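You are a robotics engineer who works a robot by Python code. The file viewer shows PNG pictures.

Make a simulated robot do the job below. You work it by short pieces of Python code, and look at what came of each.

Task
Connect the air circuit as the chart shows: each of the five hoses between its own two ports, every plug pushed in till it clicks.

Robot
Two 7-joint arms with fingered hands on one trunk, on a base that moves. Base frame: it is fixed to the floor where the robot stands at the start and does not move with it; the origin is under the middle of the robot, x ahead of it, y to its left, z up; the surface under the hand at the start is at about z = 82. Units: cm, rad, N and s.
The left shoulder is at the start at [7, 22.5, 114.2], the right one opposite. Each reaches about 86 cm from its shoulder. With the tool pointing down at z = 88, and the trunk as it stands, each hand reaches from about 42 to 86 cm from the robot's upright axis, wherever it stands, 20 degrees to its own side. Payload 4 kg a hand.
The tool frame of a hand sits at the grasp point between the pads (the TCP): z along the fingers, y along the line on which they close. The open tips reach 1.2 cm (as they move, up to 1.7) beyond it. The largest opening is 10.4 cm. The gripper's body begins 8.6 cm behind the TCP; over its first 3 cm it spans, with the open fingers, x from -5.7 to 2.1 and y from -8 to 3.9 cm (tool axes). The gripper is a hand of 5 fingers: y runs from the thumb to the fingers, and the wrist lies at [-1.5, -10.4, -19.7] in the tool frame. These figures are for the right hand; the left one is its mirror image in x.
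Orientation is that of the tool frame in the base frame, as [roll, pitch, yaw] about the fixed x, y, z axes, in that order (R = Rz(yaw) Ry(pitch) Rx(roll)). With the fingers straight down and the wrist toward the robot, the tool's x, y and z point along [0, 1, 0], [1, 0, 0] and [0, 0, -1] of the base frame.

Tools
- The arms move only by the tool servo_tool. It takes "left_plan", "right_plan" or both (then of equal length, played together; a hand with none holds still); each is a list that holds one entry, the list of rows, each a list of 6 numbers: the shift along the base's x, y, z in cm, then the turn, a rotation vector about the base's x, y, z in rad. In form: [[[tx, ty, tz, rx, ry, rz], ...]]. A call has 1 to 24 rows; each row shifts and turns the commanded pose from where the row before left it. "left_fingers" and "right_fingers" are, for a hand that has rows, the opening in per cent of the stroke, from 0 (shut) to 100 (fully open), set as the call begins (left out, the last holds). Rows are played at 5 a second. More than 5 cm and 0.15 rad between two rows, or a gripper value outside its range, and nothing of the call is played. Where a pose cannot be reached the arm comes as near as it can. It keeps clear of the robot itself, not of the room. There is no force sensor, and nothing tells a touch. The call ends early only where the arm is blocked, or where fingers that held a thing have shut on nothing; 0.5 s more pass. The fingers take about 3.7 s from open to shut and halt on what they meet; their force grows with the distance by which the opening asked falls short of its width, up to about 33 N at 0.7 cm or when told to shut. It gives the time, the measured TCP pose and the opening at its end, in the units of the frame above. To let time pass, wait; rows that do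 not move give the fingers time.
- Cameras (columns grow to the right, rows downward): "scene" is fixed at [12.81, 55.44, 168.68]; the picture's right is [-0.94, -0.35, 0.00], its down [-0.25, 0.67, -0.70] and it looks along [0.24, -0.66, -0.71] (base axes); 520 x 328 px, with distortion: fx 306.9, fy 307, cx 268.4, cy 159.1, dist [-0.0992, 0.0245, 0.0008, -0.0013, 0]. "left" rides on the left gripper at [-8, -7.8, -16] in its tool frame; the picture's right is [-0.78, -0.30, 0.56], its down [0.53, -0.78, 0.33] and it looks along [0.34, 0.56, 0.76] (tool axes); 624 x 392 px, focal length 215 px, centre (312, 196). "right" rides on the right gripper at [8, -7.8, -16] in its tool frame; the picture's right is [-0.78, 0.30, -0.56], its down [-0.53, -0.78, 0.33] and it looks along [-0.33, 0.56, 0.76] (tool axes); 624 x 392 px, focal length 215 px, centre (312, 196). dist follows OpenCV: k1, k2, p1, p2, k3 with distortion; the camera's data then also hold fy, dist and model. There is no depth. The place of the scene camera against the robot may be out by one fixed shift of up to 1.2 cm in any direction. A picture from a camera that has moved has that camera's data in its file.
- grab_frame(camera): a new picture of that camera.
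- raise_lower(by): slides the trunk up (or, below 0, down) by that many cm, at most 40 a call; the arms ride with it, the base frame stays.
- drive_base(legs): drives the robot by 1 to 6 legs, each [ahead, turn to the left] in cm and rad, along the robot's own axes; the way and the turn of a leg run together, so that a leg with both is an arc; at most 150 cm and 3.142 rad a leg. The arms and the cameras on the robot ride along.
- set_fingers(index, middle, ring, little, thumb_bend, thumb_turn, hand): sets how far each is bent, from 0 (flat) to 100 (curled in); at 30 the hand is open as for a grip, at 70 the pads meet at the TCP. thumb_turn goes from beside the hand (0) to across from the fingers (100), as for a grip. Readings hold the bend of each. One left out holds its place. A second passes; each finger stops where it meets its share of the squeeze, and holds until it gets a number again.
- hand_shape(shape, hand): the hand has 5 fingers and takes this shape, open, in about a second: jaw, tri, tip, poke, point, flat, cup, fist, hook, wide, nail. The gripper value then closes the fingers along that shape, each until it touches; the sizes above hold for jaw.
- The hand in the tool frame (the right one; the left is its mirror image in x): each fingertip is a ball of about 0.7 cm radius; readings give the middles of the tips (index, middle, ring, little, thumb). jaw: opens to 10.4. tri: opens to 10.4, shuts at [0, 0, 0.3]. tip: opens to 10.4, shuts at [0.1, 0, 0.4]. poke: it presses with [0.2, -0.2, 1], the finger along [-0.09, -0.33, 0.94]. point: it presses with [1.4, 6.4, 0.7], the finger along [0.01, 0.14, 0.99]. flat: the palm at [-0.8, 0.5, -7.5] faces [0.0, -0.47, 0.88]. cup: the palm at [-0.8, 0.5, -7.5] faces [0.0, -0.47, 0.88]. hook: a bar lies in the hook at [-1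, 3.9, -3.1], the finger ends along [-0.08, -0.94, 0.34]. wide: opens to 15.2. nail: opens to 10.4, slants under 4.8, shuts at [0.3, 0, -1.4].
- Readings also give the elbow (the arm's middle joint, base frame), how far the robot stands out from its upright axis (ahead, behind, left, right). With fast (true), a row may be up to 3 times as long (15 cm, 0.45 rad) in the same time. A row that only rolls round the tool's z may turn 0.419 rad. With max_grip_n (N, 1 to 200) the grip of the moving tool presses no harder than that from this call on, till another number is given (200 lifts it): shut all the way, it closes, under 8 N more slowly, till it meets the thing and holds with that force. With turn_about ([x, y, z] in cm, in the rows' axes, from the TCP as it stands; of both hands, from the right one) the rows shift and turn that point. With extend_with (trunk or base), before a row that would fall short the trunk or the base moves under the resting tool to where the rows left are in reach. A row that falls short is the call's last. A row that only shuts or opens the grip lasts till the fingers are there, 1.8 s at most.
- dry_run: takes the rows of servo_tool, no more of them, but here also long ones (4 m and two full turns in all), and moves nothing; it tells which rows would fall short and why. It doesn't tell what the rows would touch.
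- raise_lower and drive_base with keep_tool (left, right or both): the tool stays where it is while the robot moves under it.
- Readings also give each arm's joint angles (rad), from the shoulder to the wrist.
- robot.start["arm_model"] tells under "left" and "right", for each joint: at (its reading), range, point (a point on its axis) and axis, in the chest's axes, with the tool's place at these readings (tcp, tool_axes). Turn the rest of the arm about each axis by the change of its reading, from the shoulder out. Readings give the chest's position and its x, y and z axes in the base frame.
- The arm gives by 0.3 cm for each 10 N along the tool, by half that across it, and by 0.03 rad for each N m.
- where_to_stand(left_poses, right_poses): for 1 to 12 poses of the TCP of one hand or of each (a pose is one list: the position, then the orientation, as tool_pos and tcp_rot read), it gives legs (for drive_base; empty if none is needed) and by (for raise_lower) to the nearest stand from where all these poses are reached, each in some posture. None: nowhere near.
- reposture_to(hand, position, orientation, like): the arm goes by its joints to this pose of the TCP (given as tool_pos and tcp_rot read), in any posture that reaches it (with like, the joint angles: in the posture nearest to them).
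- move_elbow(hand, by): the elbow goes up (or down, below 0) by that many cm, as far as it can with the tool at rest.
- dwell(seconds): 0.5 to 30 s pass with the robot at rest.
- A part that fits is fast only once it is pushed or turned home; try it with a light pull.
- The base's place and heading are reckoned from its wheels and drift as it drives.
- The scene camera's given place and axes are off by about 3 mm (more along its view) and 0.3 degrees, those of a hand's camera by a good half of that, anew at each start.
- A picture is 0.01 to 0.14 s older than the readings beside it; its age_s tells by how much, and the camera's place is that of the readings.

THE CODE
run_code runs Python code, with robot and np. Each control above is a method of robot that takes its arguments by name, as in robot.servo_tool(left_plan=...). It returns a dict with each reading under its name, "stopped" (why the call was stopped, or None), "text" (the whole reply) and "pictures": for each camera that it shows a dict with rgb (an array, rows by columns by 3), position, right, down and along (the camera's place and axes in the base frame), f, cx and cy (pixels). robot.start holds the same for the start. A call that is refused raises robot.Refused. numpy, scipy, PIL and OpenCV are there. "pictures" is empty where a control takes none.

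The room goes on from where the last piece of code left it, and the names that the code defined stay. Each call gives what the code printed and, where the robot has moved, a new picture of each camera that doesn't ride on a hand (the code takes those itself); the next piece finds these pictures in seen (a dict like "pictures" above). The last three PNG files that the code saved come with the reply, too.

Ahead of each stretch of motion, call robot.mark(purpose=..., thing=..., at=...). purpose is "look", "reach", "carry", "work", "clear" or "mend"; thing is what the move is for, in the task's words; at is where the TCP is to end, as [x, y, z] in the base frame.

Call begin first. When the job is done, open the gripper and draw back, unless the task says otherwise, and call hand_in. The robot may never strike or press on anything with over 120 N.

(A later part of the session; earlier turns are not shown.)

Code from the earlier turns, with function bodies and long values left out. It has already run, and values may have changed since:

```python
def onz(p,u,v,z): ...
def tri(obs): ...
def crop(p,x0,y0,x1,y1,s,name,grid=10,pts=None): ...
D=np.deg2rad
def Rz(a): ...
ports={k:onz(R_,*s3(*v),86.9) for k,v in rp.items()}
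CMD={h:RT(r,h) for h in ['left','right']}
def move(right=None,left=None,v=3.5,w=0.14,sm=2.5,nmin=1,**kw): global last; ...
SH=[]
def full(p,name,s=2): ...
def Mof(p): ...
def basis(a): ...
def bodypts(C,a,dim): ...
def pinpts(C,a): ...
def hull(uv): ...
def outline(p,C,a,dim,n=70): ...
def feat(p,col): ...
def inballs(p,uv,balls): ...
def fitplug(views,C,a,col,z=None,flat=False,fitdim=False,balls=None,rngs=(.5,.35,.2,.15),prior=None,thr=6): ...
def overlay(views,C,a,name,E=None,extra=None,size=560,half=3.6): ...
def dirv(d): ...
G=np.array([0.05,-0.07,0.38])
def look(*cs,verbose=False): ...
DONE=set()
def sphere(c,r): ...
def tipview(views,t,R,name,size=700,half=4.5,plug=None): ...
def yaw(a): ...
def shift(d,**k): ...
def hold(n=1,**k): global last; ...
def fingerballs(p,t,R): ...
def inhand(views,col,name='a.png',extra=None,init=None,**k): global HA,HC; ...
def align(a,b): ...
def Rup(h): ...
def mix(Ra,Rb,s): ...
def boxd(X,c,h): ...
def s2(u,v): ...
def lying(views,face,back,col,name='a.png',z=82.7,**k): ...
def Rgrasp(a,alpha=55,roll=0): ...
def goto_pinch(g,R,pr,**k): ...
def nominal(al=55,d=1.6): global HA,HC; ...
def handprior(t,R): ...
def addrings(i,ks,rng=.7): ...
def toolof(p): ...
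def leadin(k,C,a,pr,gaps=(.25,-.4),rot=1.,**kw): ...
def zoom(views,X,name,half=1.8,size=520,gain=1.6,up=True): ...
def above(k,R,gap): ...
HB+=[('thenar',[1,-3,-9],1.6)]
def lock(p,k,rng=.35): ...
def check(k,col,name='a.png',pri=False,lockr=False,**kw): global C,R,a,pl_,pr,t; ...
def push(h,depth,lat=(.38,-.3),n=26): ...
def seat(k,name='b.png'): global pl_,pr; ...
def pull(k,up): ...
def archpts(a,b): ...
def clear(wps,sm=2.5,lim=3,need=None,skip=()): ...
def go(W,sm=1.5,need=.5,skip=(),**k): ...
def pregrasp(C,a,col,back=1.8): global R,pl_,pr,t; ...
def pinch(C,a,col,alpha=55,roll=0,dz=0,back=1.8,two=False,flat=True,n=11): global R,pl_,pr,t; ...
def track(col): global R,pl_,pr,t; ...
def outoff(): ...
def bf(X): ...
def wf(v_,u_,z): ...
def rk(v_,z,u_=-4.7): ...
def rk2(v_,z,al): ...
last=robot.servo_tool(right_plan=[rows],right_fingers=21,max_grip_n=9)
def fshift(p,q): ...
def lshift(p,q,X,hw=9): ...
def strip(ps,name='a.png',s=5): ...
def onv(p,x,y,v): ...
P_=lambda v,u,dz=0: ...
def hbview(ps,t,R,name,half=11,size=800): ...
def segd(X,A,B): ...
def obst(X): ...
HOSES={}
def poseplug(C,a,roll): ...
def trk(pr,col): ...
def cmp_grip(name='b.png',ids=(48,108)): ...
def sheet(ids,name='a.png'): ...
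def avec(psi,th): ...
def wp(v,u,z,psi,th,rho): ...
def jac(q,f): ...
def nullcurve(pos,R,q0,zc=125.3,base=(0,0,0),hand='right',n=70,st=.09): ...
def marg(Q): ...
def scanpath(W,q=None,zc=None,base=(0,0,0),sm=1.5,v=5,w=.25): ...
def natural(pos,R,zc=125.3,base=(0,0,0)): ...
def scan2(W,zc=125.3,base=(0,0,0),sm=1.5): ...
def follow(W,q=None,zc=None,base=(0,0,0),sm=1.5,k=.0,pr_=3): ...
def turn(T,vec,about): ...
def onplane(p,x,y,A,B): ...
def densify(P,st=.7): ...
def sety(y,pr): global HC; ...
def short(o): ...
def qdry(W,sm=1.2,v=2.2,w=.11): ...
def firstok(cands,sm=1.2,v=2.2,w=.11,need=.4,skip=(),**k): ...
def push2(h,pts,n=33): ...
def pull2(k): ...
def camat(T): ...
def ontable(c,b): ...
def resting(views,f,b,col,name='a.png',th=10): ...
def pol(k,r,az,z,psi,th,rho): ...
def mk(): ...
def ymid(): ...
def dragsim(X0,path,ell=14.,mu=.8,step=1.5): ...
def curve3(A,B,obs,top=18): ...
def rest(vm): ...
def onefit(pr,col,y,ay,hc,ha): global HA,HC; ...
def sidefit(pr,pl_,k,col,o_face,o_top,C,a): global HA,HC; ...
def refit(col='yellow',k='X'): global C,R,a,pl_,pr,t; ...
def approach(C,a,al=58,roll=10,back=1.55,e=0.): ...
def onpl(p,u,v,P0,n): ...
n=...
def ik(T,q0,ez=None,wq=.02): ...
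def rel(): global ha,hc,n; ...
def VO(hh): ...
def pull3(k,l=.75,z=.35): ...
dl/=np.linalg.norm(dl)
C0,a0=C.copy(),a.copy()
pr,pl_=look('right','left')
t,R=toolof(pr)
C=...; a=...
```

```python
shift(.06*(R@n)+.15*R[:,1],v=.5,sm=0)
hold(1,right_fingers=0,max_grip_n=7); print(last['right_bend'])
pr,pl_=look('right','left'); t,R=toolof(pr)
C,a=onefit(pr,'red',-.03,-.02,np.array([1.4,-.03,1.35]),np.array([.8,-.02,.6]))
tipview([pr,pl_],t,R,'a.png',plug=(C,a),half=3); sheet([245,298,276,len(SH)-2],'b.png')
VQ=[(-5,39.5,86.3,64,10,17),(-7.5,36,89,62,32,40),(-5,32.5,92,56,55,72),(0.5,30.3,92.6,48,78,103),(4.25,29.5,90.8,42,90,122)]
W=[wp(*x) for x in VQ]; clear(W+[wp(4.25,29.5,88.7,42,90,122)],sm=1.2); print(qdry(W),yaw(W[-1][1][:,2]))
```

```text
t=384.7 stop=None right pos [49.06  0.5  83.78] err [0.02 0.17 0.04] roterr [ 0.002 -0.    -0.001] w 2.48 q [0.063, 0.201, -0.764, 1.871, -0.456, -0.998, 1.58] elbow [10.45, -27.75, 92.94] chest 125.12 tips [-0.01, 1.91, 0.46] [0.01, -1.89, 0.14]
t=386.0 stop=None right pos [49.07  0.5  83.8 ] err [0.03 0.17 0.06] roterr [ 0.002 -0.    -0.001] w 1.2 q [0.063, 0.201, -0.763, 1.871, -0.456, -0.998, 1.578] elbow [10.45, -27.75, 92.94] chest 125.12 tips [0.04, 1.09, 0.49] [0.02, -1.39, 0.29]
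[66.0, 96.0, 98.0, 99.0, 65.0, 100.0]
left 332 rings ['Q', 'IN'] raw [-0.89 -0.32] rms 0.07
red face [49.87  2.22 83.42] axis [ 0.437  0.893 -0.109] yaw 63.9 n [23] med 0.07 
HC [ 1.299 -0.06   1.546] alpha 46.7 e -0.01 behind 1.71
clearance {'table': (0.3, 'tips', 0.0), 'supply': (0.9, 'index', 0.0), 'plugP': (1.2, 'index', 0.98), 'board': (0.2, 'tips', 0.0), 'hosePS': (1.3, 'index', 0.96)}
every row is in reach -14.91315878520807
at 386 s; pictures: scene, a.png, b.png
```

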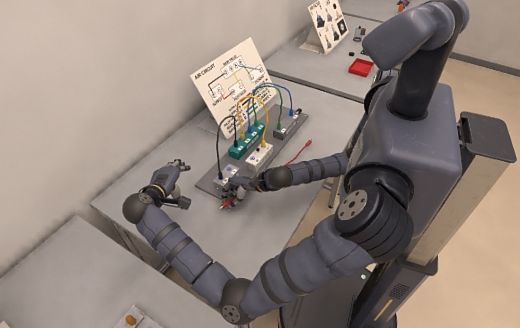

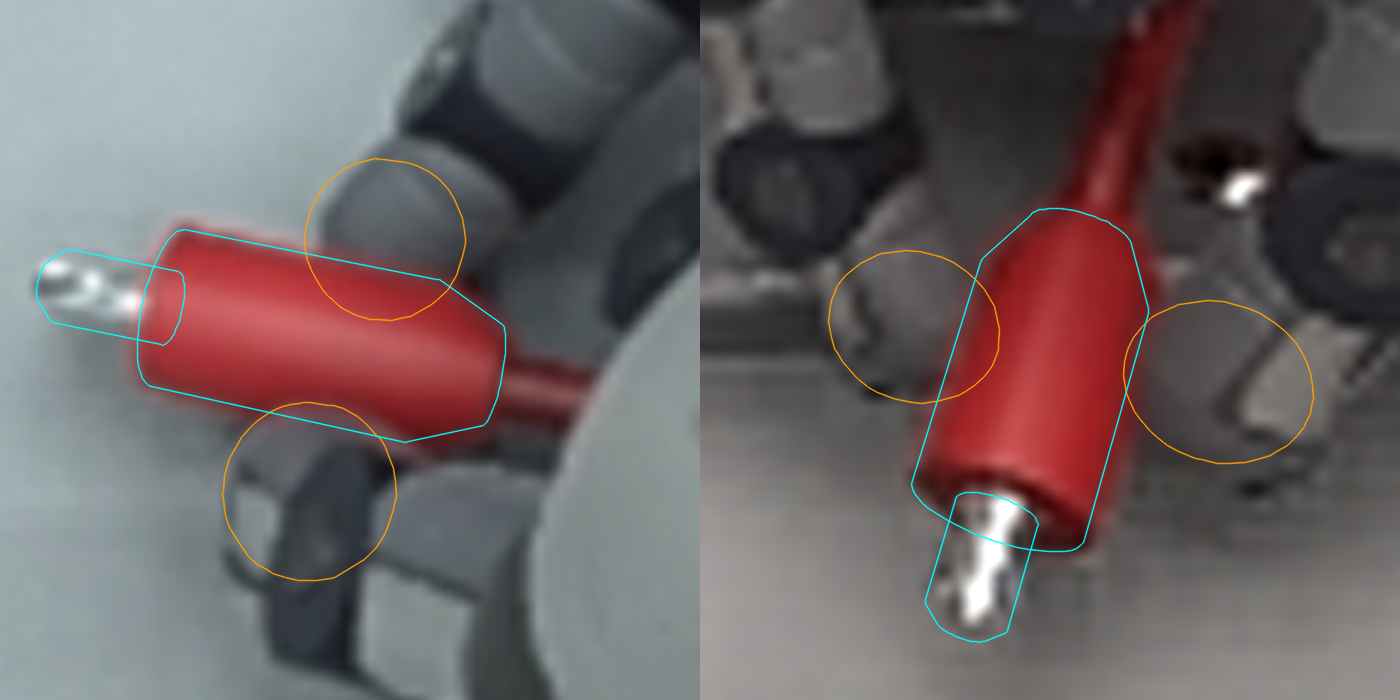

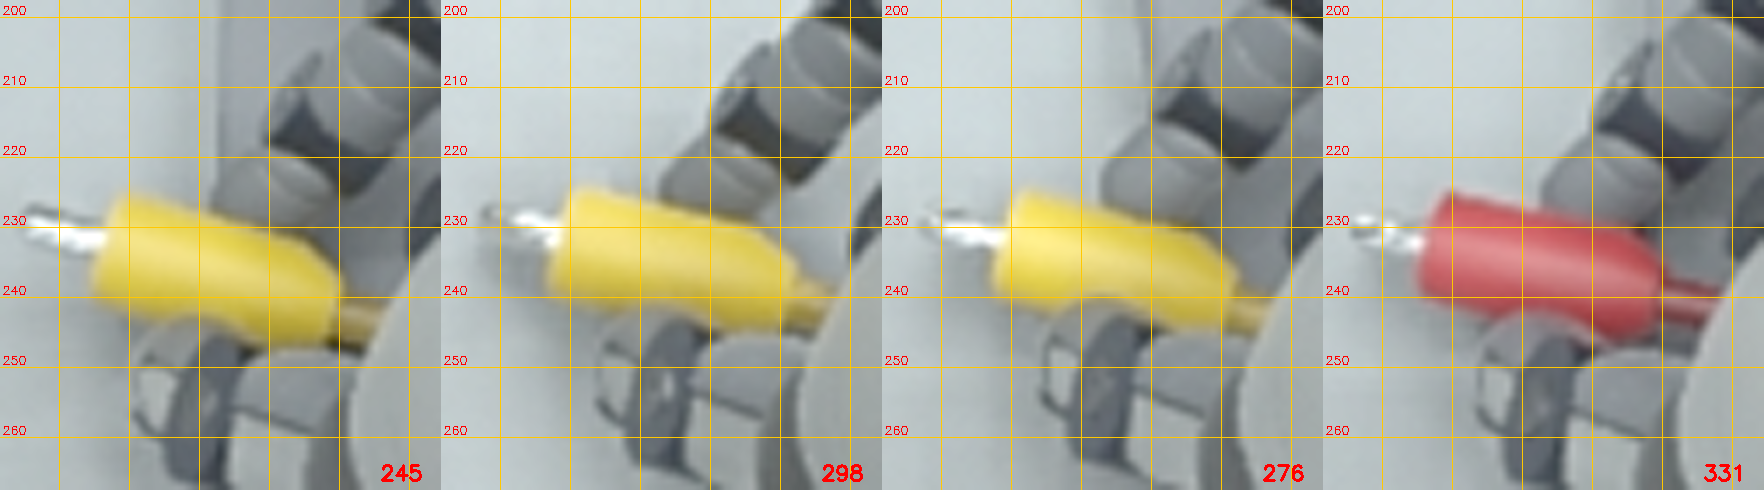

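```python
nominal(53,1.7)
W=[wp(*x) for x in VQ]; s=qdry(W); assert s.startswith('every'),s
robot.mark(purpose='carry',thing='red hose plug to supply port Q',at=W[-1][0].round(1).tolist())
move(right=W,sm=1.2,v=2.2,w=.12,right_fingers=0,max_grip_n=11)
check('Q','red',lockr=True,pri=True); print('e',outoff()); full(pl_,'c.png')
```

```text
t=390.7 stop=None right pos [ 53.24 -11.11  91.32] err [ 0.07 -0.02  0.05] roterr [0.001 0.004 0.   ] w 1.04 q [0.738, 0.817, -1.318, 2.07, -0.019, -0.81, 0.003] elbow [23.43, -45.36, 108.08] chest 125.23 tips [0.04, 1.09, 0.49] [0.02, -1.39, 0.29]
lock right Q score 20 shift [ 0.02 -0.01  0.06]
red face [ 53.11 -11.01  89.5 ] axis [ 0.012  0.011 -1.   ] yaw 42.8 n [23, 10] med 0.07 
in tool: face [ 1.53 -0.14  1.15] axis [0.79  0.012 0.613] alpha 52.2 pinch behind face 1.64 off [-0.19  0.08  0.24] | tip [ 53.13 -10.99  88.3 ]
>> tip-port [-0.36  0.19  0.98] face gap 2.18 tilt [0.7 0.7] tool-cmd [-0.01  0.2   0.15]
e -0.30177143106838383
at 391 s; pictures: scene, a.png, b.png, c.png
```

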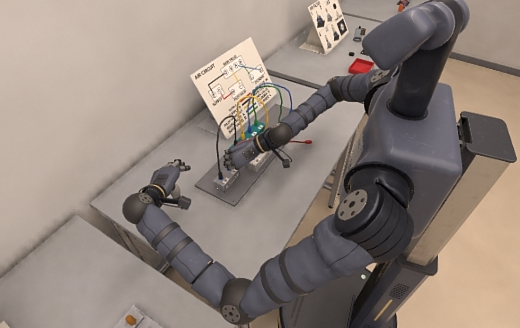

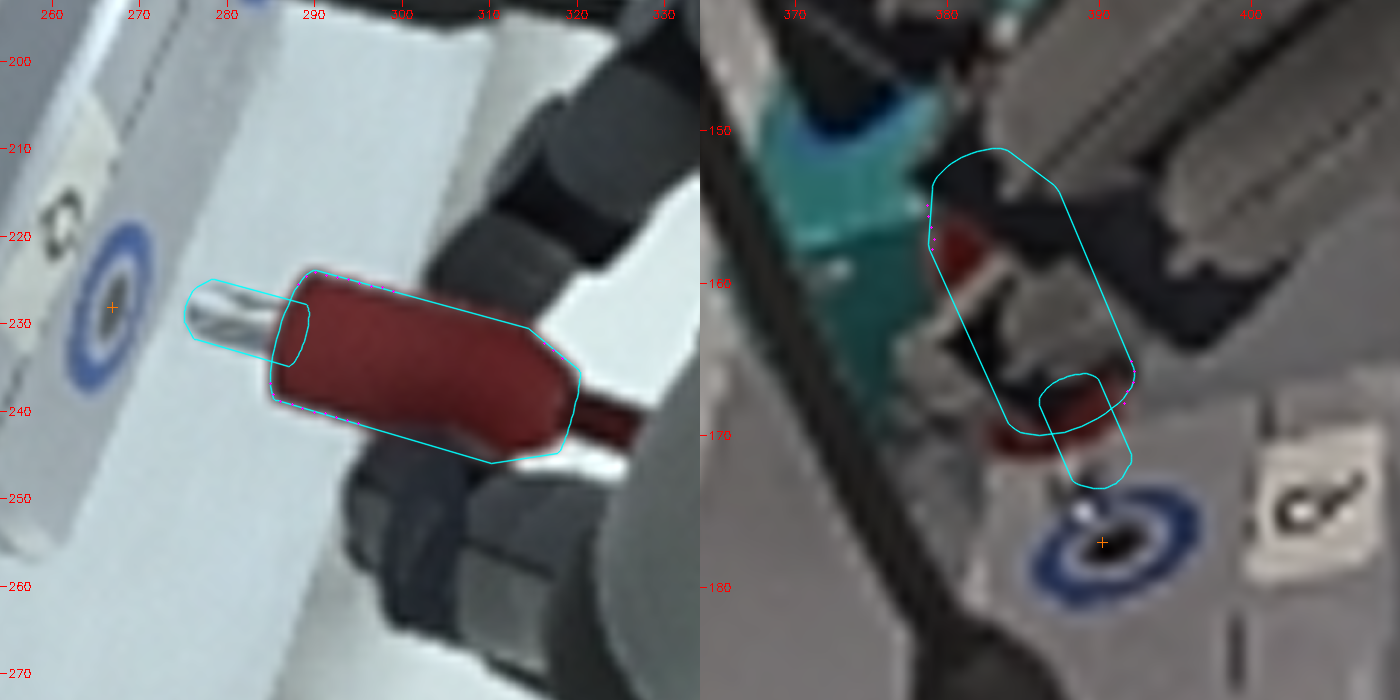

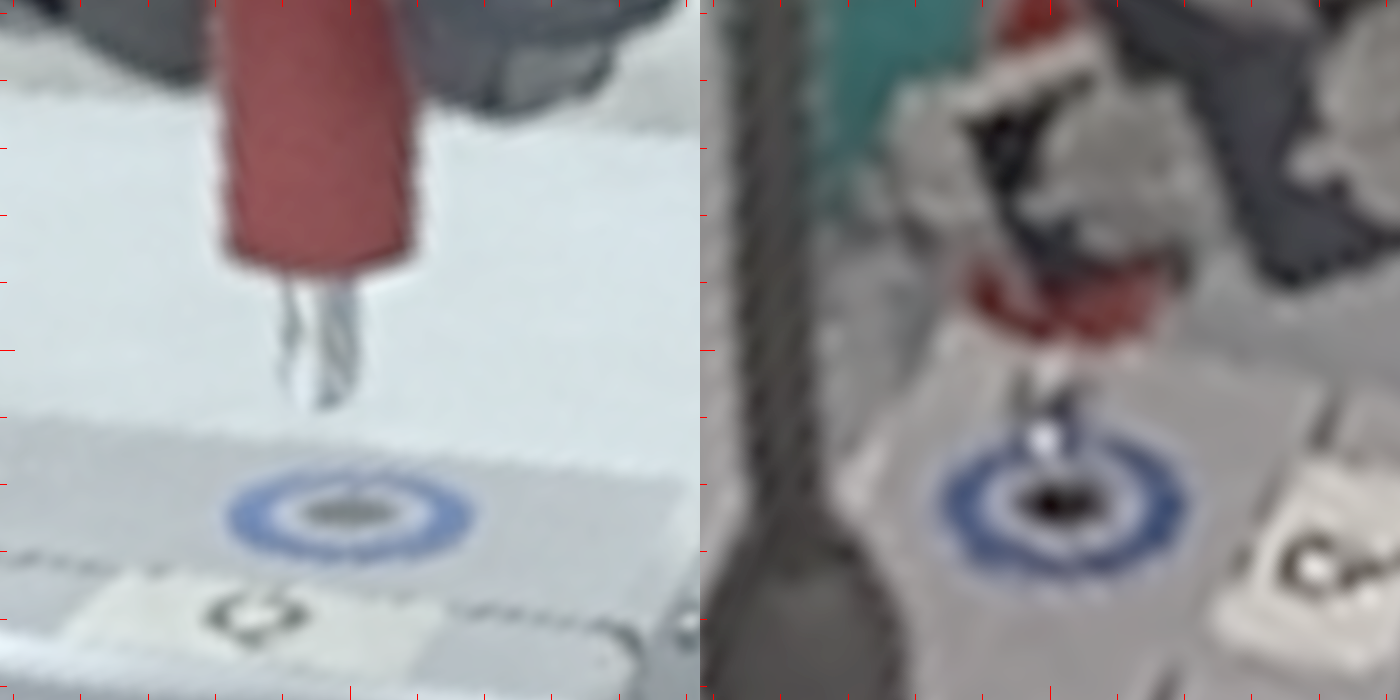

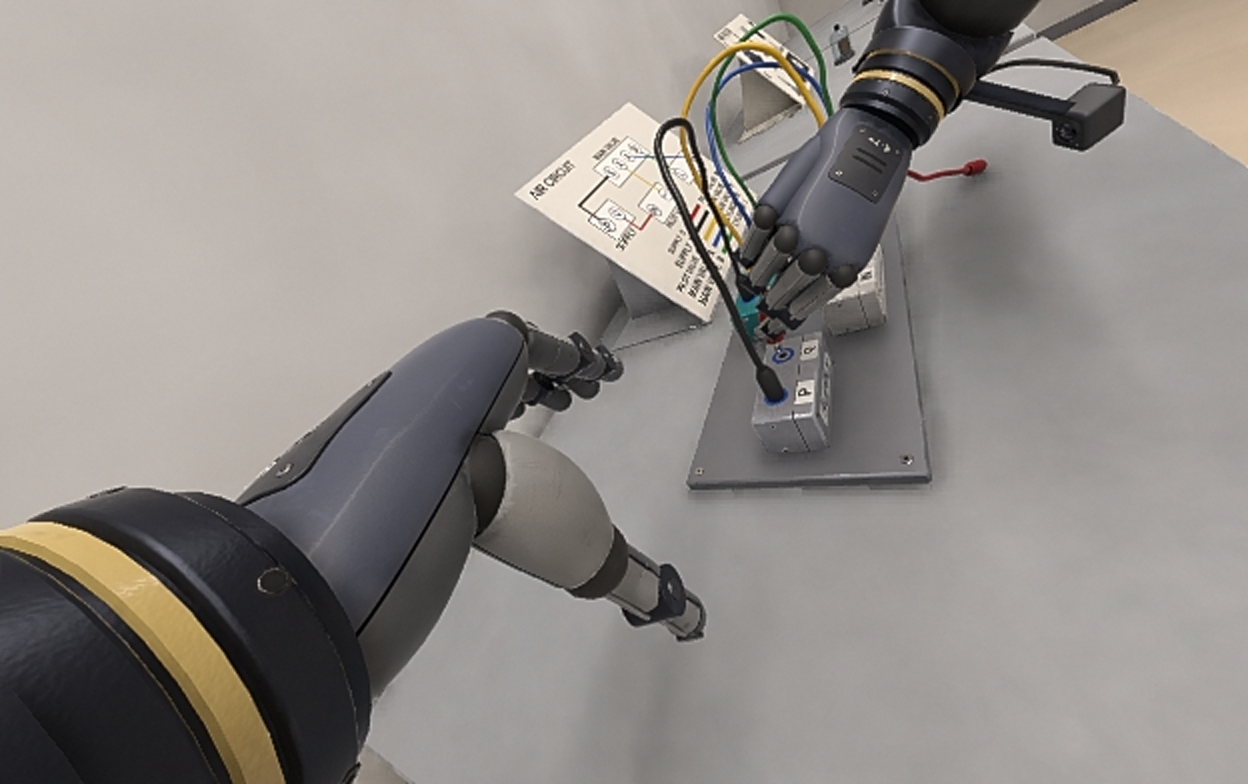

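```python
pl_=lock(pl_,'Q'); C,a=sidefit(pr,pl_,'Q','red',0.,.2,C,a)
overlay([pr,pl_],C,a,'a.png',extra=ports['Q'],size=700); zoom([pr,pl_],ports['Q']+[0,0,2.],'b.png',3,700,gain=2.)
```

```text
lock left Q score 14 shift [ 0.1  -0.04  0.08]
red face [ 53.45 -10.97  89.44] axis [ 0.085  0.007 -0.996] yaw 4.9 n [24] med 0.04 
HC [ 1.395 -0.009  1.436] HA [0.744 0.028 0.668] alpha 48.1 e -0.11 behind 1.71 tip-port [0.063 0.223 0.913] tilt [4.875 0.419]
at 391 s; pictures: a.png, b.png
```

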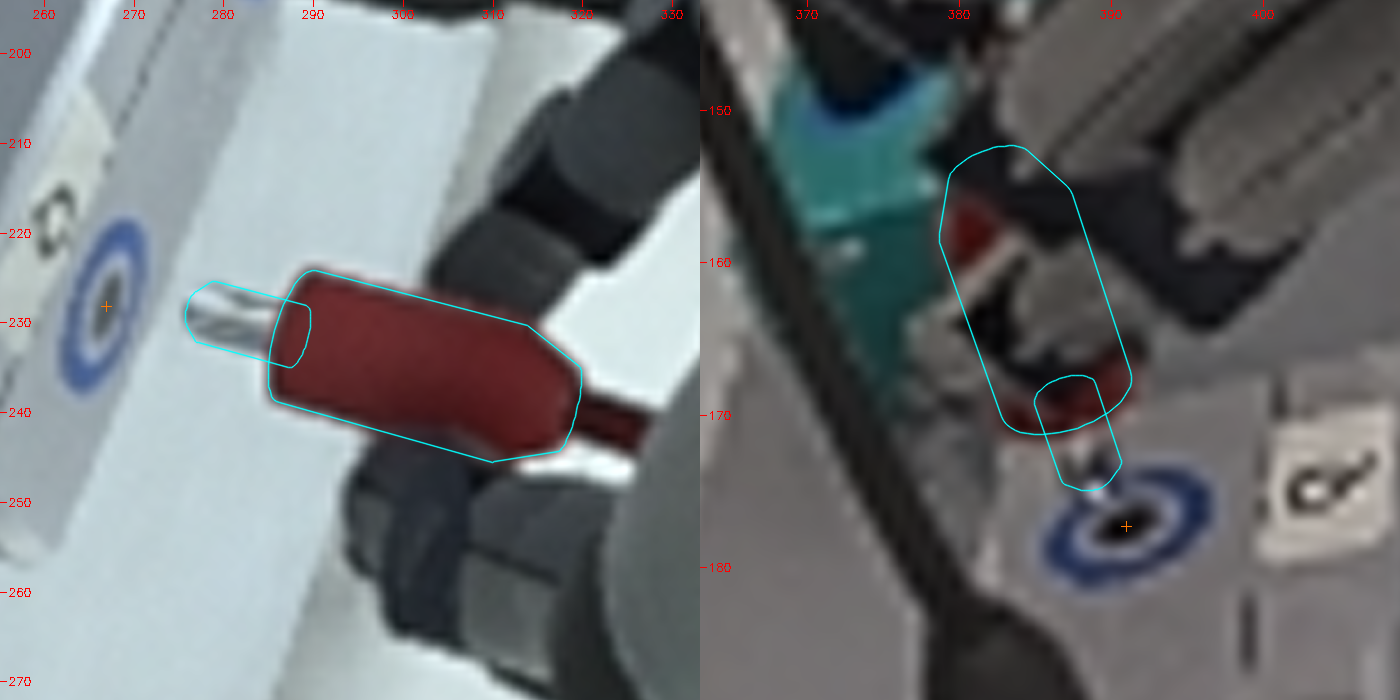

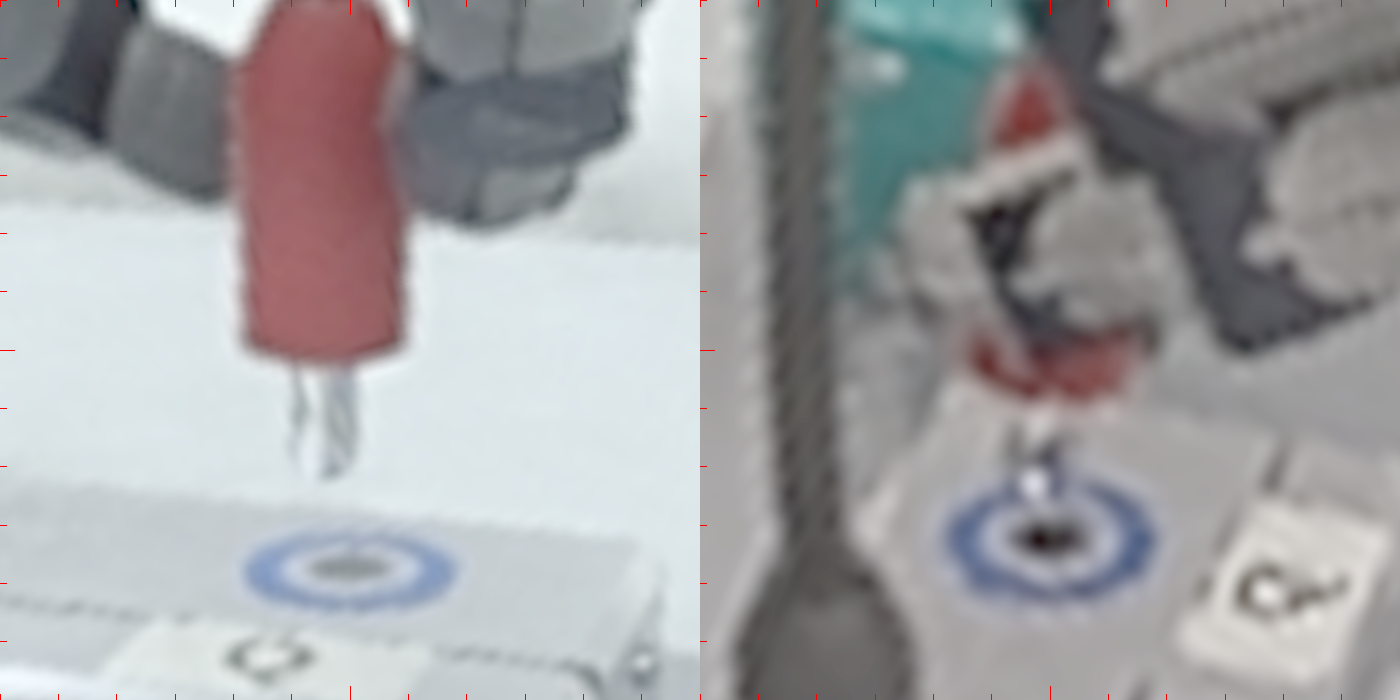

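```python
robot.mark(purpose='work',thing='red plug into port Q',at=(CMD['right'][0]-[0,0,2.1]).round(1).tolist())
leadin('Q',C,a,pr,gaps=(.25,-.6),rot=.8)
pr,pl_=look('right','left'); pr=lock(pr,'Q'); pl_=lock(pl_,'Q'); t,R=toolof(pr); print(t-CMD['right'][0])
zoom([pr,pl_],ports['Q']+[0,0,1.6],'b.png',2.8,700,gain=2.)
```

```text
t=392.8 stop=None right pos [ 53.33 -11.16  90.16] err [0.   0.13 0.39] roterr [0.006 0.001 0.   ] w 0.95 q [0.768, 0.812, -1.335, 2.037, 0.08, -0.801, -0.026] elbow [24.07, -45.09, 108.26] chest 125.23 tips [0.04, 1.09, 0.49] [-0.08, -1.4, 0.38]
lock right Q score 12 shift [0.02 0.03 0.07]
lock left Q score 10 shift [ 0.12 -0.04  0.08]
[-0.004  0.233  0.339]
at 393 s; pictures: scene, b.png
```

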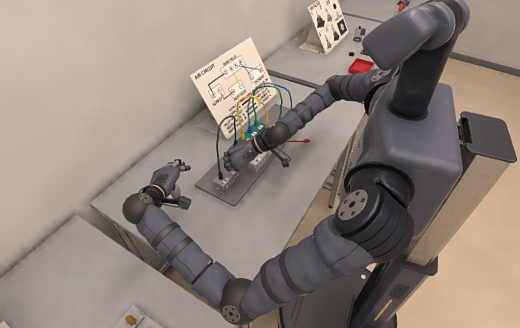

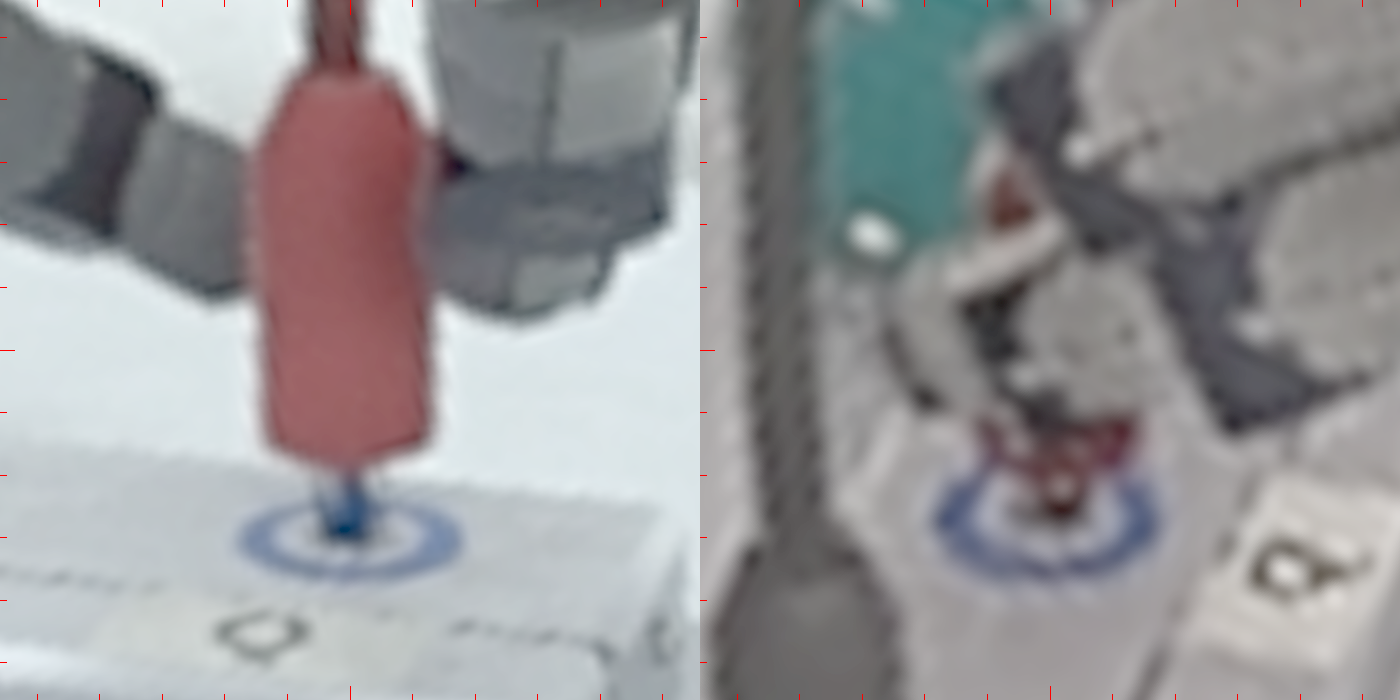

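```python
h=yaw(CMD['right'][1][:,2]); print(h)
def rock(d,deg,n=32):
    tc,Rc=CMD['right']; T=turn((tc,Rc),dirv(h)*D(deg),tc+Rc@G); T=(T[0]+Rz(D(h))@np.array(d,float),T[1])
    clear([(T[0]+[0,0,.8],T[1])],sm=0); move(right=[T],v=.36,w=.05,sm=0,right_fingers=0,max_grip_n=n)
push2(h,[(-.03,-.2,-.45)],n=14)
rock((.05,-.9,-1.45),12); seat('Q')
```

```text
-17.1556837371876
t=394.2 stop=None right pos [ 53.32 -11.33  89.72] err [0.08 0.14 0.4 ] roterr [ 0.004 -0.001  0.003] w 1.04 q [0.757, 0.813, -1.335, 2.032, 0.066, -0.791, -0.023] elbow [23.73, -44.99, 107.72] chest 125.23 tips [0.04, 1.09, 0.49] [0.0, -1.29, 0.22]
clearance {'supply': (0.4, 'tips', 0.86), 'pilot': (2.5, 'thumb', 0.86), 'plugP': (1.3, 'index', 0.0), 'hosePS': (1.5, 'index', 0.0)}
t=396.0 stop=None right pos [ 53.16 -12.06  88.76] err [0.16 0.35 0.88] roterr [ 0.008 -0.01   0.002] w 0.87 q [0.543, 0.862, -1.178, 1.986, -0.183, -0.52, 0.187] elbow [19.83, -46.6, 105.83] chest 125.17 tips [0.01, 1.73, 0.56] [-0.39, -0.42, 0.05]
tool-cmd [0.09 0.48 0.77] pinch-port [-0.15 -0.82  1.04]
at 396 s; pictures: scene, b.png
```

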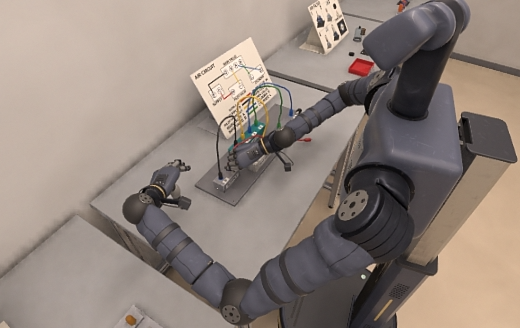

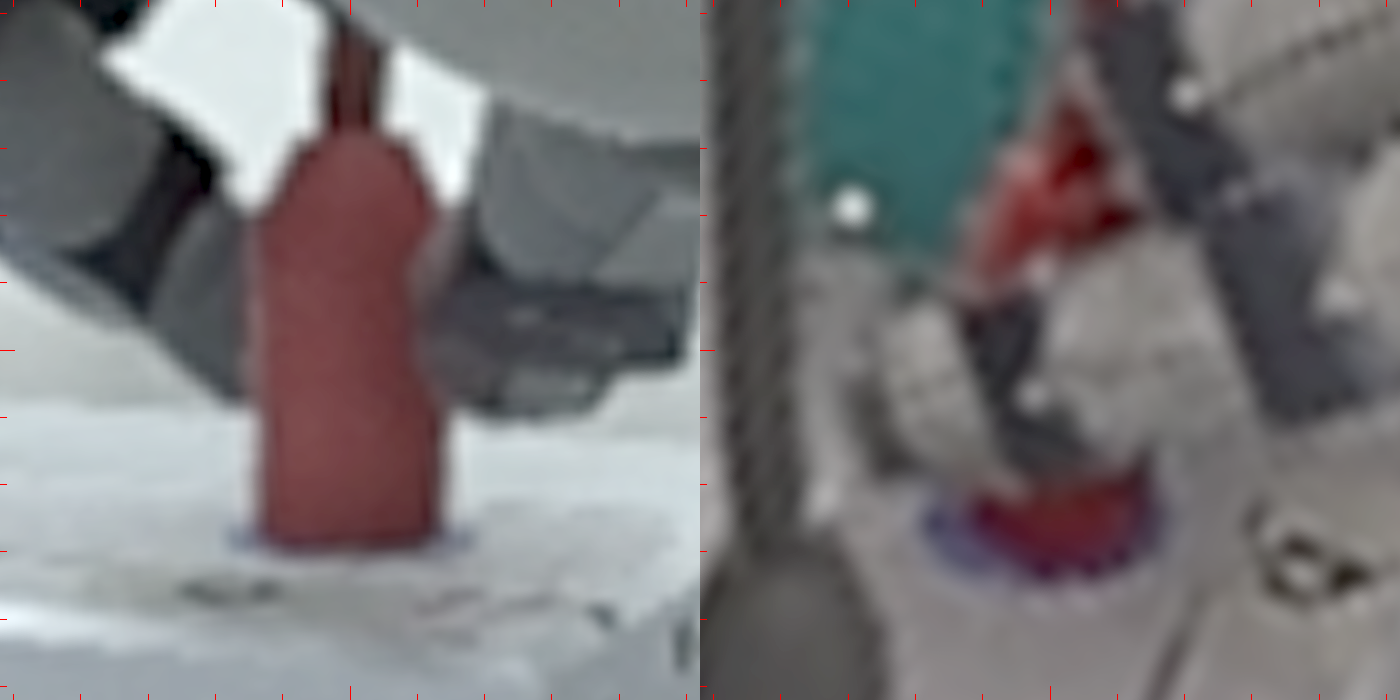

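```python
pull3('Q',.7,.4); ps=look('scene'); crop(ps,190,70,370,230,6,'a.png'); full(pr,'c.png')
```

```text
t=397.9 stop=None right pos [ 53.27 -11.36  89.64] err [-0.11 -0.02 -0.17] roterr [ 0.     0.006 -0.004] w 0.41 q [0.595, 0.85, -1.203, 2.007, -0.119, -0.579, 0.154] elbow [20.62, -46.09, 106.51] chest 125.22 tips [0.02, 0.99, 0.52] [-0.02, -1.38, 0.41]
tool-cmd [ 0.02  0.14 -0.04] pinch-port [ 0.16 -0.1   2.15]
at 398 s; pictures: scene, b.png, a.png, c.png
```

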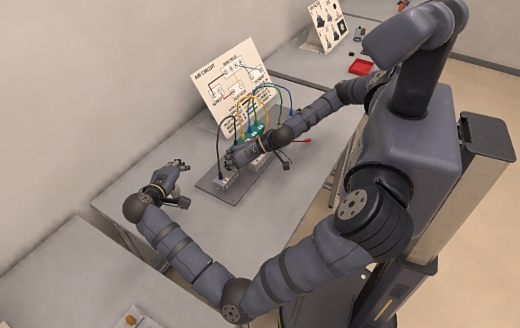

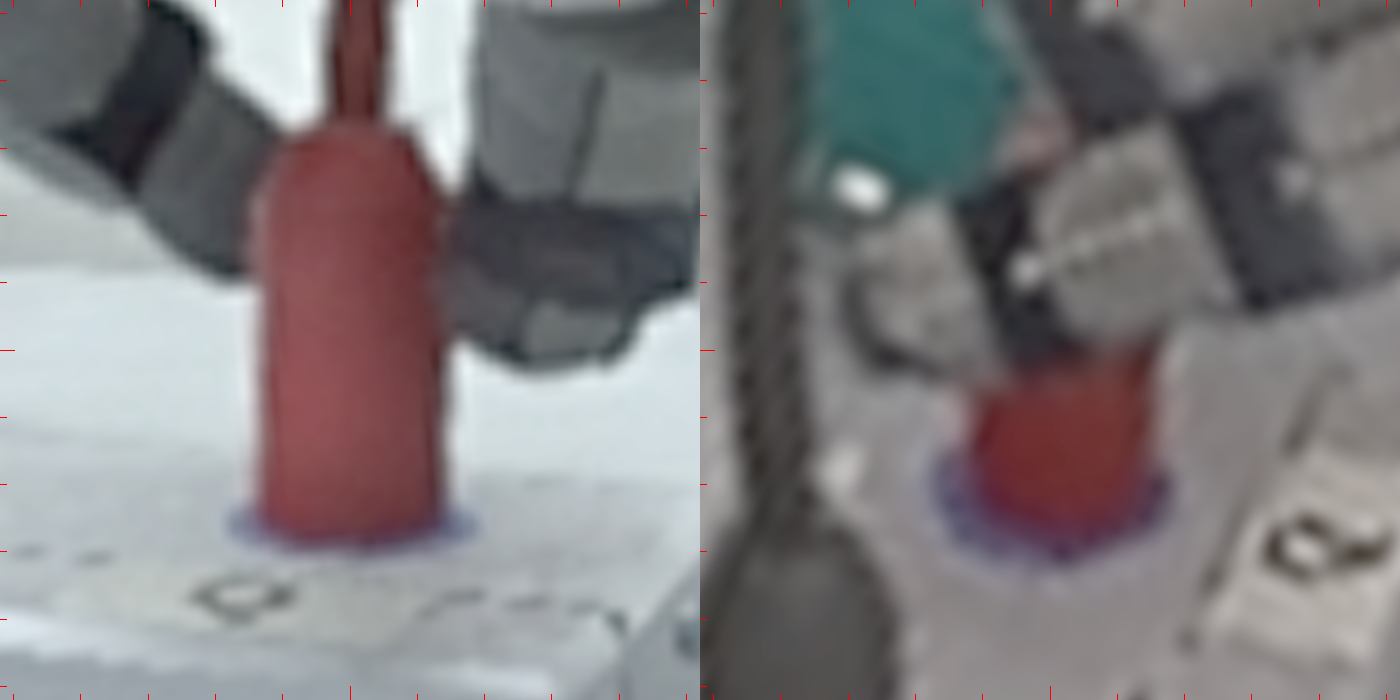

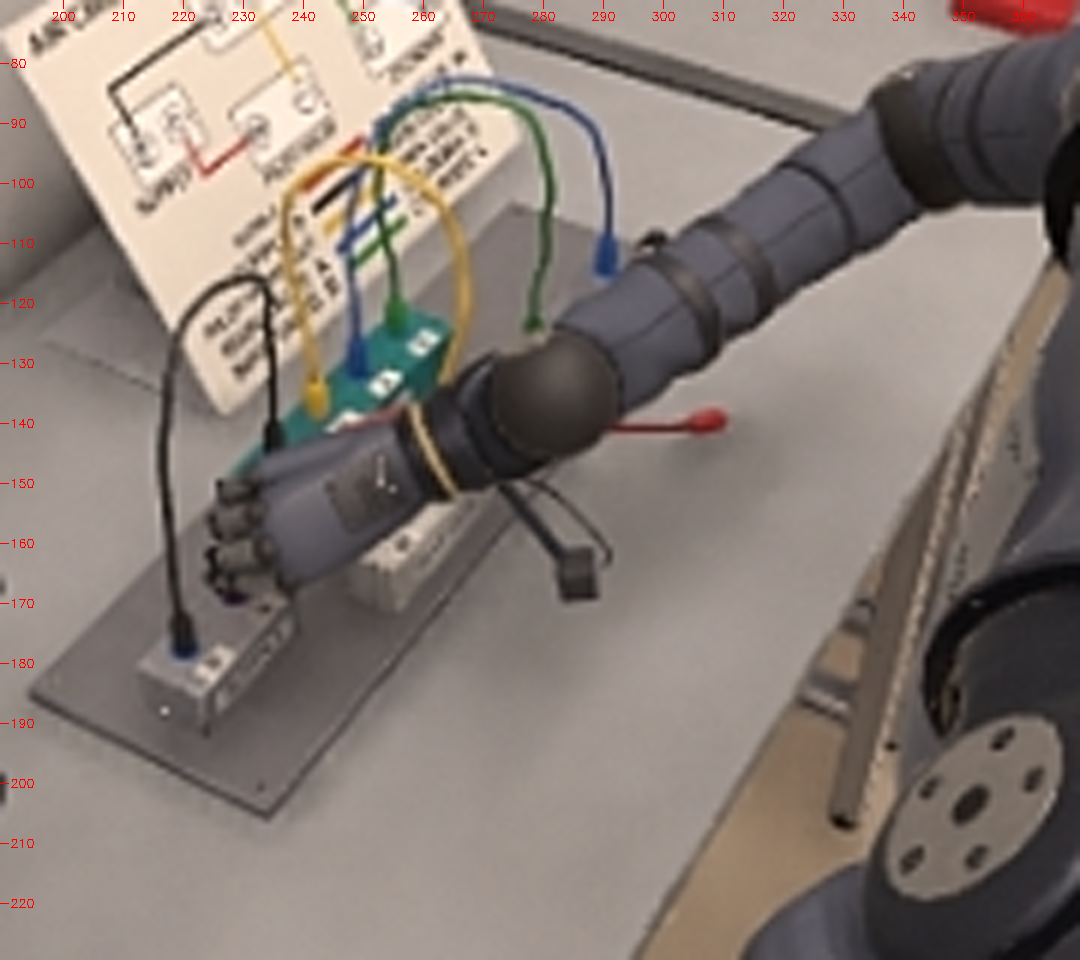

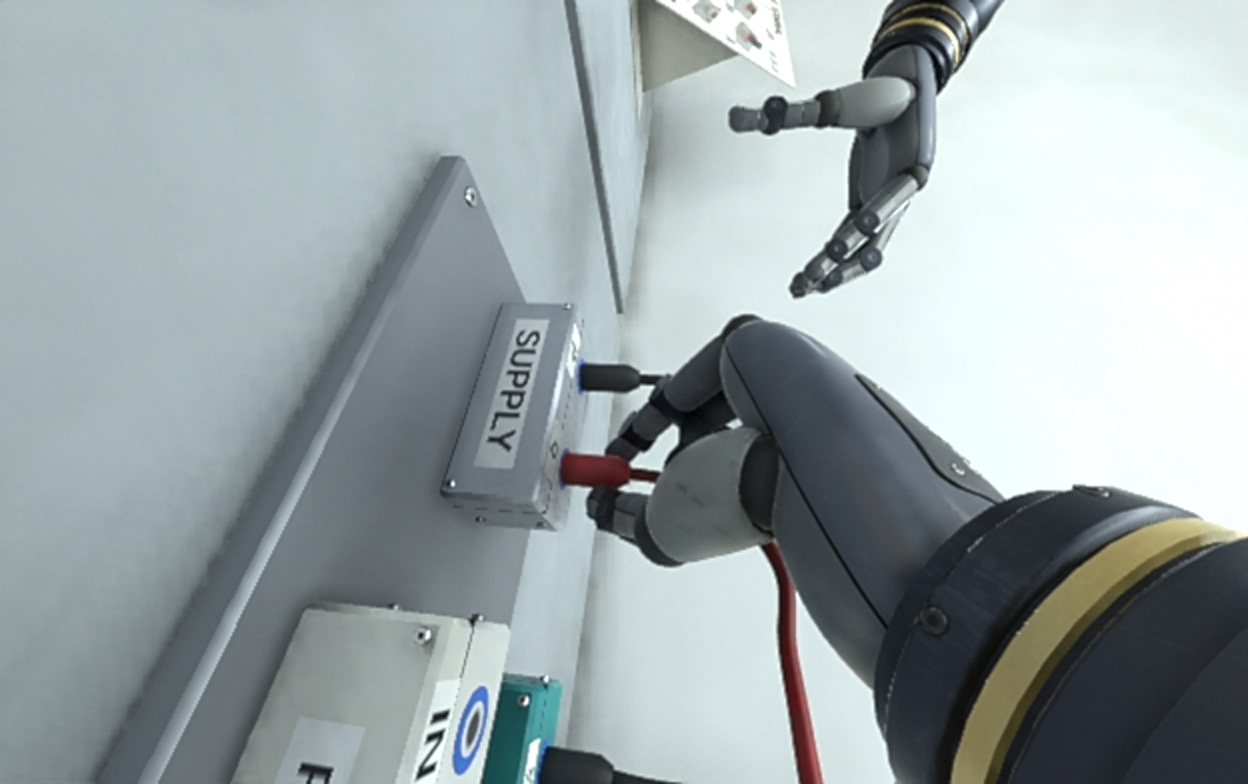

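```python
DONE.add('Q'); crop(pl_,440,60,520,110,12,'b.png')
F_,e_=tri([(ps,309.3,139.5),(pl_,*s2(982,165))]); B_,e2=tri([(ps,303.5,140.4),(pl_,*s2(966,170))]); print(F_,e_,B_,e2)
F_=onz(pl_,*s2(981,165.5),82.83); B_=onz(pl_,*s2(967,170),83.9); print(F_,B_,yaw(F_-B_)); F2=onz(ps,309.3,139.5,82.83);B2=onz(ps,303.5,140.4,83.9); print(F2,B2,yaw(F2-B2),bf(F2))
print(np.array([bf(x) for x in HOSES['green'][::5]]))
```

```text
[ 30.063 -41.81   82.389] [array([-0.1, -0.1]), array([0.3, 0.1])] [ 32.093 -39.264  83.598] [array([-0.3, -0.5]), array([1.1, 0.4])]
[ 30.455 -40.937  82.83 ] [ 32.276 -38.947  83.9  ] -132.46010245365326
[ 29.925 -41.234  82.83 ] [ 31.831 -38.64   83.9  ] -126.3153205998867 [-13.7   -4.11  82.83]
[[  9.32   3.01  90.33]
 [  9.3    2.64  93.8 ]
 [  9.73   2.58  97.27]
 [  9.75   2.18 100.74]
 [  8.42   1.5  103.87]
 [  5.94   1.56 106.32]
 [  2.88   2.23 107.91]
 [ -0.14   1.41 106.71]
 [ -1.75   0.52 103.79]
 [ -1.96   0.02 100.34]
 [ -1.6   -0.45  96.89]
 [ -0.72  -0.9   93.54]]
at 398 s; pictures: b.png
```

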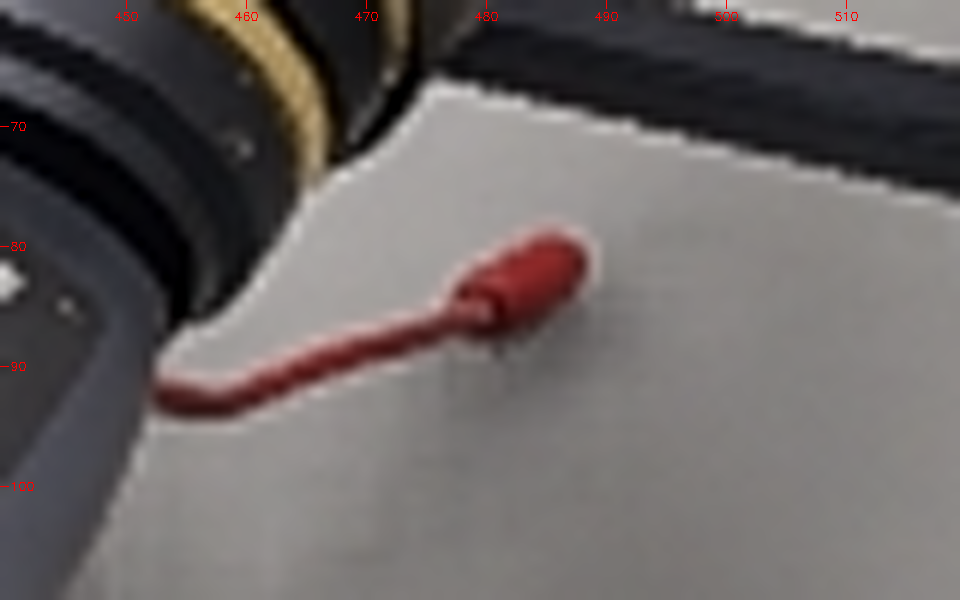

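```python
C=np.array([30.5,-41.5,82.83]); a=avec(-130,18)
def clr(T,lim=3):
    best={}
    for n_,c,r in HB:
        for k,d in obst((T[0]+T[1]@np.array(c,float))[None]).items():
            if k not in best or d[0]-r<best[k][0]: best[k]=(round(float(d[0]-r),1),n_)
    return {k:v for k,v in best.items() if v[0]<lim}
zc=last['chest position'][2]
for al in (55,62,68):
    for ro in (0,-7,-13):
        T=approach(C,a,al,ro,1.65,0); print(al,ro,bf(T[0]+T[1]@[-1.5,-10.4,-19.7]),clr(T),ik(T,[.3,1.2,-.9,1.7,1.9,-1.6,-2.2],116)[0].round(2))
nominal(58,1.65)
for hh in (-35,-25,-15,-5):
    T=wp(0,20.5,88.6,hh-180,90,0); T2=turn(T,dirv(hh)*D(12),T[0]); T2=(T2[0]+Rz(D(hh))@[0,-.7,-.3],T2[1]); print(hh,clr(T),clr(T2))
```

```text
55 0 [  0.32  -1.72 102.09] {'table': (0.4, 'tips'), 'hoseAR': (-0.8, 'wrist'), 'green': (-2.6, 'wrist')} [ 0.87  1.17 -1.38  1.59  1.76 -1.65 -1.97]
55 -7 [ -1.57  -1.04 103.18] {'table': (0.2, 'tips'), 'hoseAR': (0.5, 'wrist'), 'green': (-4.1, 'wrist')} [ 0.78  1.21 -1.27  1.69  1.66 -1.59 -1.86]
55 -13 [ -3.24  -0.35 103.92] {'table': (0.1, 'tips'), 'hoseAR': (2.1, 'wrist'), 'green': (-3.9, 'wrist')} [ 0.7   1.23 -1.19  1.78  1.57 -1.55 -1.76]
62 0 [ -0.85  -3.75 102.85] {'table': (0.4, 'tips'), 'hoseAR': (-1.4, 'wrist'), 'green': (-1.4, 'wrist')} [ 0.73  1.22 -1.21  1.63  1.76 -1.61 -2.06]
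62 -7 [ -2.89  -2.98 103.92] {'table': (0.2, 'tips'), 'hoseAR': (0.6, 'wrist'), 'green': (-2.0, 'wrist')} [ 0.6   1.26 -1.07  1.73  1.66 -1.54 -1.96]
62 -13 [ -4.69  -2.21 104.64] {'table': (0.1, 'tips'), 'hoseAR': (2.5, 'wrist'), 'green': (-1.5, 'wrist')} [ 0.48  1.28 -0.95  1.82  1.56 -1.49 -1.86]
68 0 [ -1.89  -5.54 103.26] {'table': (0.4, 'tips'), 'hoseAR': (-1.4, 'wrist'), 'green': (0.3, 'wrist')} [ 0.59  1.26 -1.05  1.65  1.78 -1.57 -2.15]
68 -7 [ -4.03  -4.7  104.33] {'table': (0.2, 'tips'), 'hoseAR': (1.0, 'wrist'), 'green': (0.1, 'wrist')} [ 0.41  1.29 -0.87  1.76  1.67 -1.5  -2.05]
68 -13 [ -5.92  -3.87 105.03] {'table': (0.1, 'tips'), 'green': (0.6, 'wrist')} [ 0.26  1.3  -0.71  1.85  1.57 -1.44 -1.96]
-35 {'pilot': (0.9, 'tips'), 'button': (1.2, 'tips')} {'pilot': (0.3, 'tips'), 'button': (0.6, 'tips')}
-25 {'pilot': (0.9, 'tips'), 'button': (1.1, 'tips')} {'pilot': (0.3, 'tips'), 'button': (0.5, 'tips')}
-15 {'pilot': (0.9, 'tips'), 'button': (1.1, 'tips')} {'pilot': (0.3, 'tips'), 'button': (0.4, 'tips')}
-5 {'pilot': (0.9, 'tips'), 'button': (1.1, 'tips')} {'pilot': (0.3, 'tips'), 'button': (0.4, 'tips'), 'plugOUT': (2.8, 'thumb')}
at 398 s; pictures: none, as the robot has not moved
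```

```python
for al,ro,dy in ((62,-7,-6),(62,-8,-9),(64,-8,-7),(60,-9,-10)):
    T=approach(C,avec(-130+dy,18),al,ro,1.65,0); print(al,ro,dy,bf(T[0]+T[1]@[-1.5,-10.4,-19.7]),clr(T))
A_=ports['Q']; nrm=np.cross(C-A_,[0,0,1.]); nrm/=np.linalg.norm(nrm); L_=np.linalg.norm((C-A_)[:2]); dd=(C-A_)*[1,1,0]/L_
HOSES['red']=densify([A_*[1,1,0]+dd*s*L_/37.3+[0,0,z] for s,z in [(0,90.3),(1.8,94.4),(4.7,96.5),(8.6,97),(12.5,96.2),(18.2,93.2),(23.3,90),(27.8,87.3),(32,84.8),(34.6,83.9)]])
nominal(62,1.65); t0,Rc=CMD['right']; hv=dirv(h)
W=[(t0-2.8*hv+[0,0,.8],Rc),wp(-5,30,92,-195,90,0),wp(-14,22,93,-184,78,0),wp(-16.5,9,92.5,-163,55,-4),wp(-14.5,0,89.5,-146,34,-7)]
clear(W,sm=1.5); print(qdry(W,1.5,3,.13)); follow(W,pr_=6)
```

```text
62 -7 -6 [ -2.81  -4.05 103.92] {'table': (0.2, 'tips'), 'hoseAR': (-0.0, 'wrist'), 'green': (-1.0, 'wrist')}
62 -8 -9 [ -3.09  -4.42 104.06] {'table': (0.2, 'tips'), 'hoseAR': (0.1, 'wrist'), 'green': (-0.5, 'wrist')}
64 -8 -7 [ -3.54  -4.59 104.22] {'table': (0.2, 'tips'), 'hoseAR': (0.5, 'wrist'), 'green': (-0.2, 'wrist')}
60 -9 -10 [ -2.88  -3.94 104.  ] {'table': (0.2, 'tips'), 'hoseAR': (0.1, 'wrist'), 'green': (-1.1, 'wrist')}
clearance {'supply': (1.4, 'tips', 0.0), 'plugQ': (-0.1, 'tips', 0.0), 'plugP': (1.9, 'index', 0.0), 'hosePS': (1.6, 'index', 0.0), 'red': (-0.1, 'curl', 0.0)}
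right hand would fall short: row 7, 8, 9, 10 (row 7: joint 4 at its end (1 is at the shoulder); short by 0.3 cm and 0.0 rad; another posture of the ar
0 [ 0.59  0.85 -1.2   2.01 -0.12 -0.57  0.16] 0.51 [ 20.5 -46.1 106.4]
6 [ 0.47  0.83 -1.25  2.25 -0.36 -0.88  0.06] 0.27 [ 18.3 -45.6 104.5]
12 [ 0.4   1.06 -1.31  2.48 -0.36 -0.85  0.03] 0.04 [ 14.4 -50.4 109.1]
18 [ 0.44  1.49 -1.33  2.57 -0.1  -0.44  0.01] -0.05 [  9.4 -55.2 121.3]
24 [ 0.19  1.8  -0.95  2.41  2.03 -0.29 -1.92] 0.11 [  7.  -55.  131.2]
30 [ 0.22  1.66 -0.78  2.09  2.03 -0.96 -1.95] 0.42 [  8.  -55.5 127.2]
32 [ 0.23  1.6  -0.74  2.02  1.98 -1.1  -1.94] 0.49 [  8.5 -55.5 125.3]
at 398 s; pictures: scene
```

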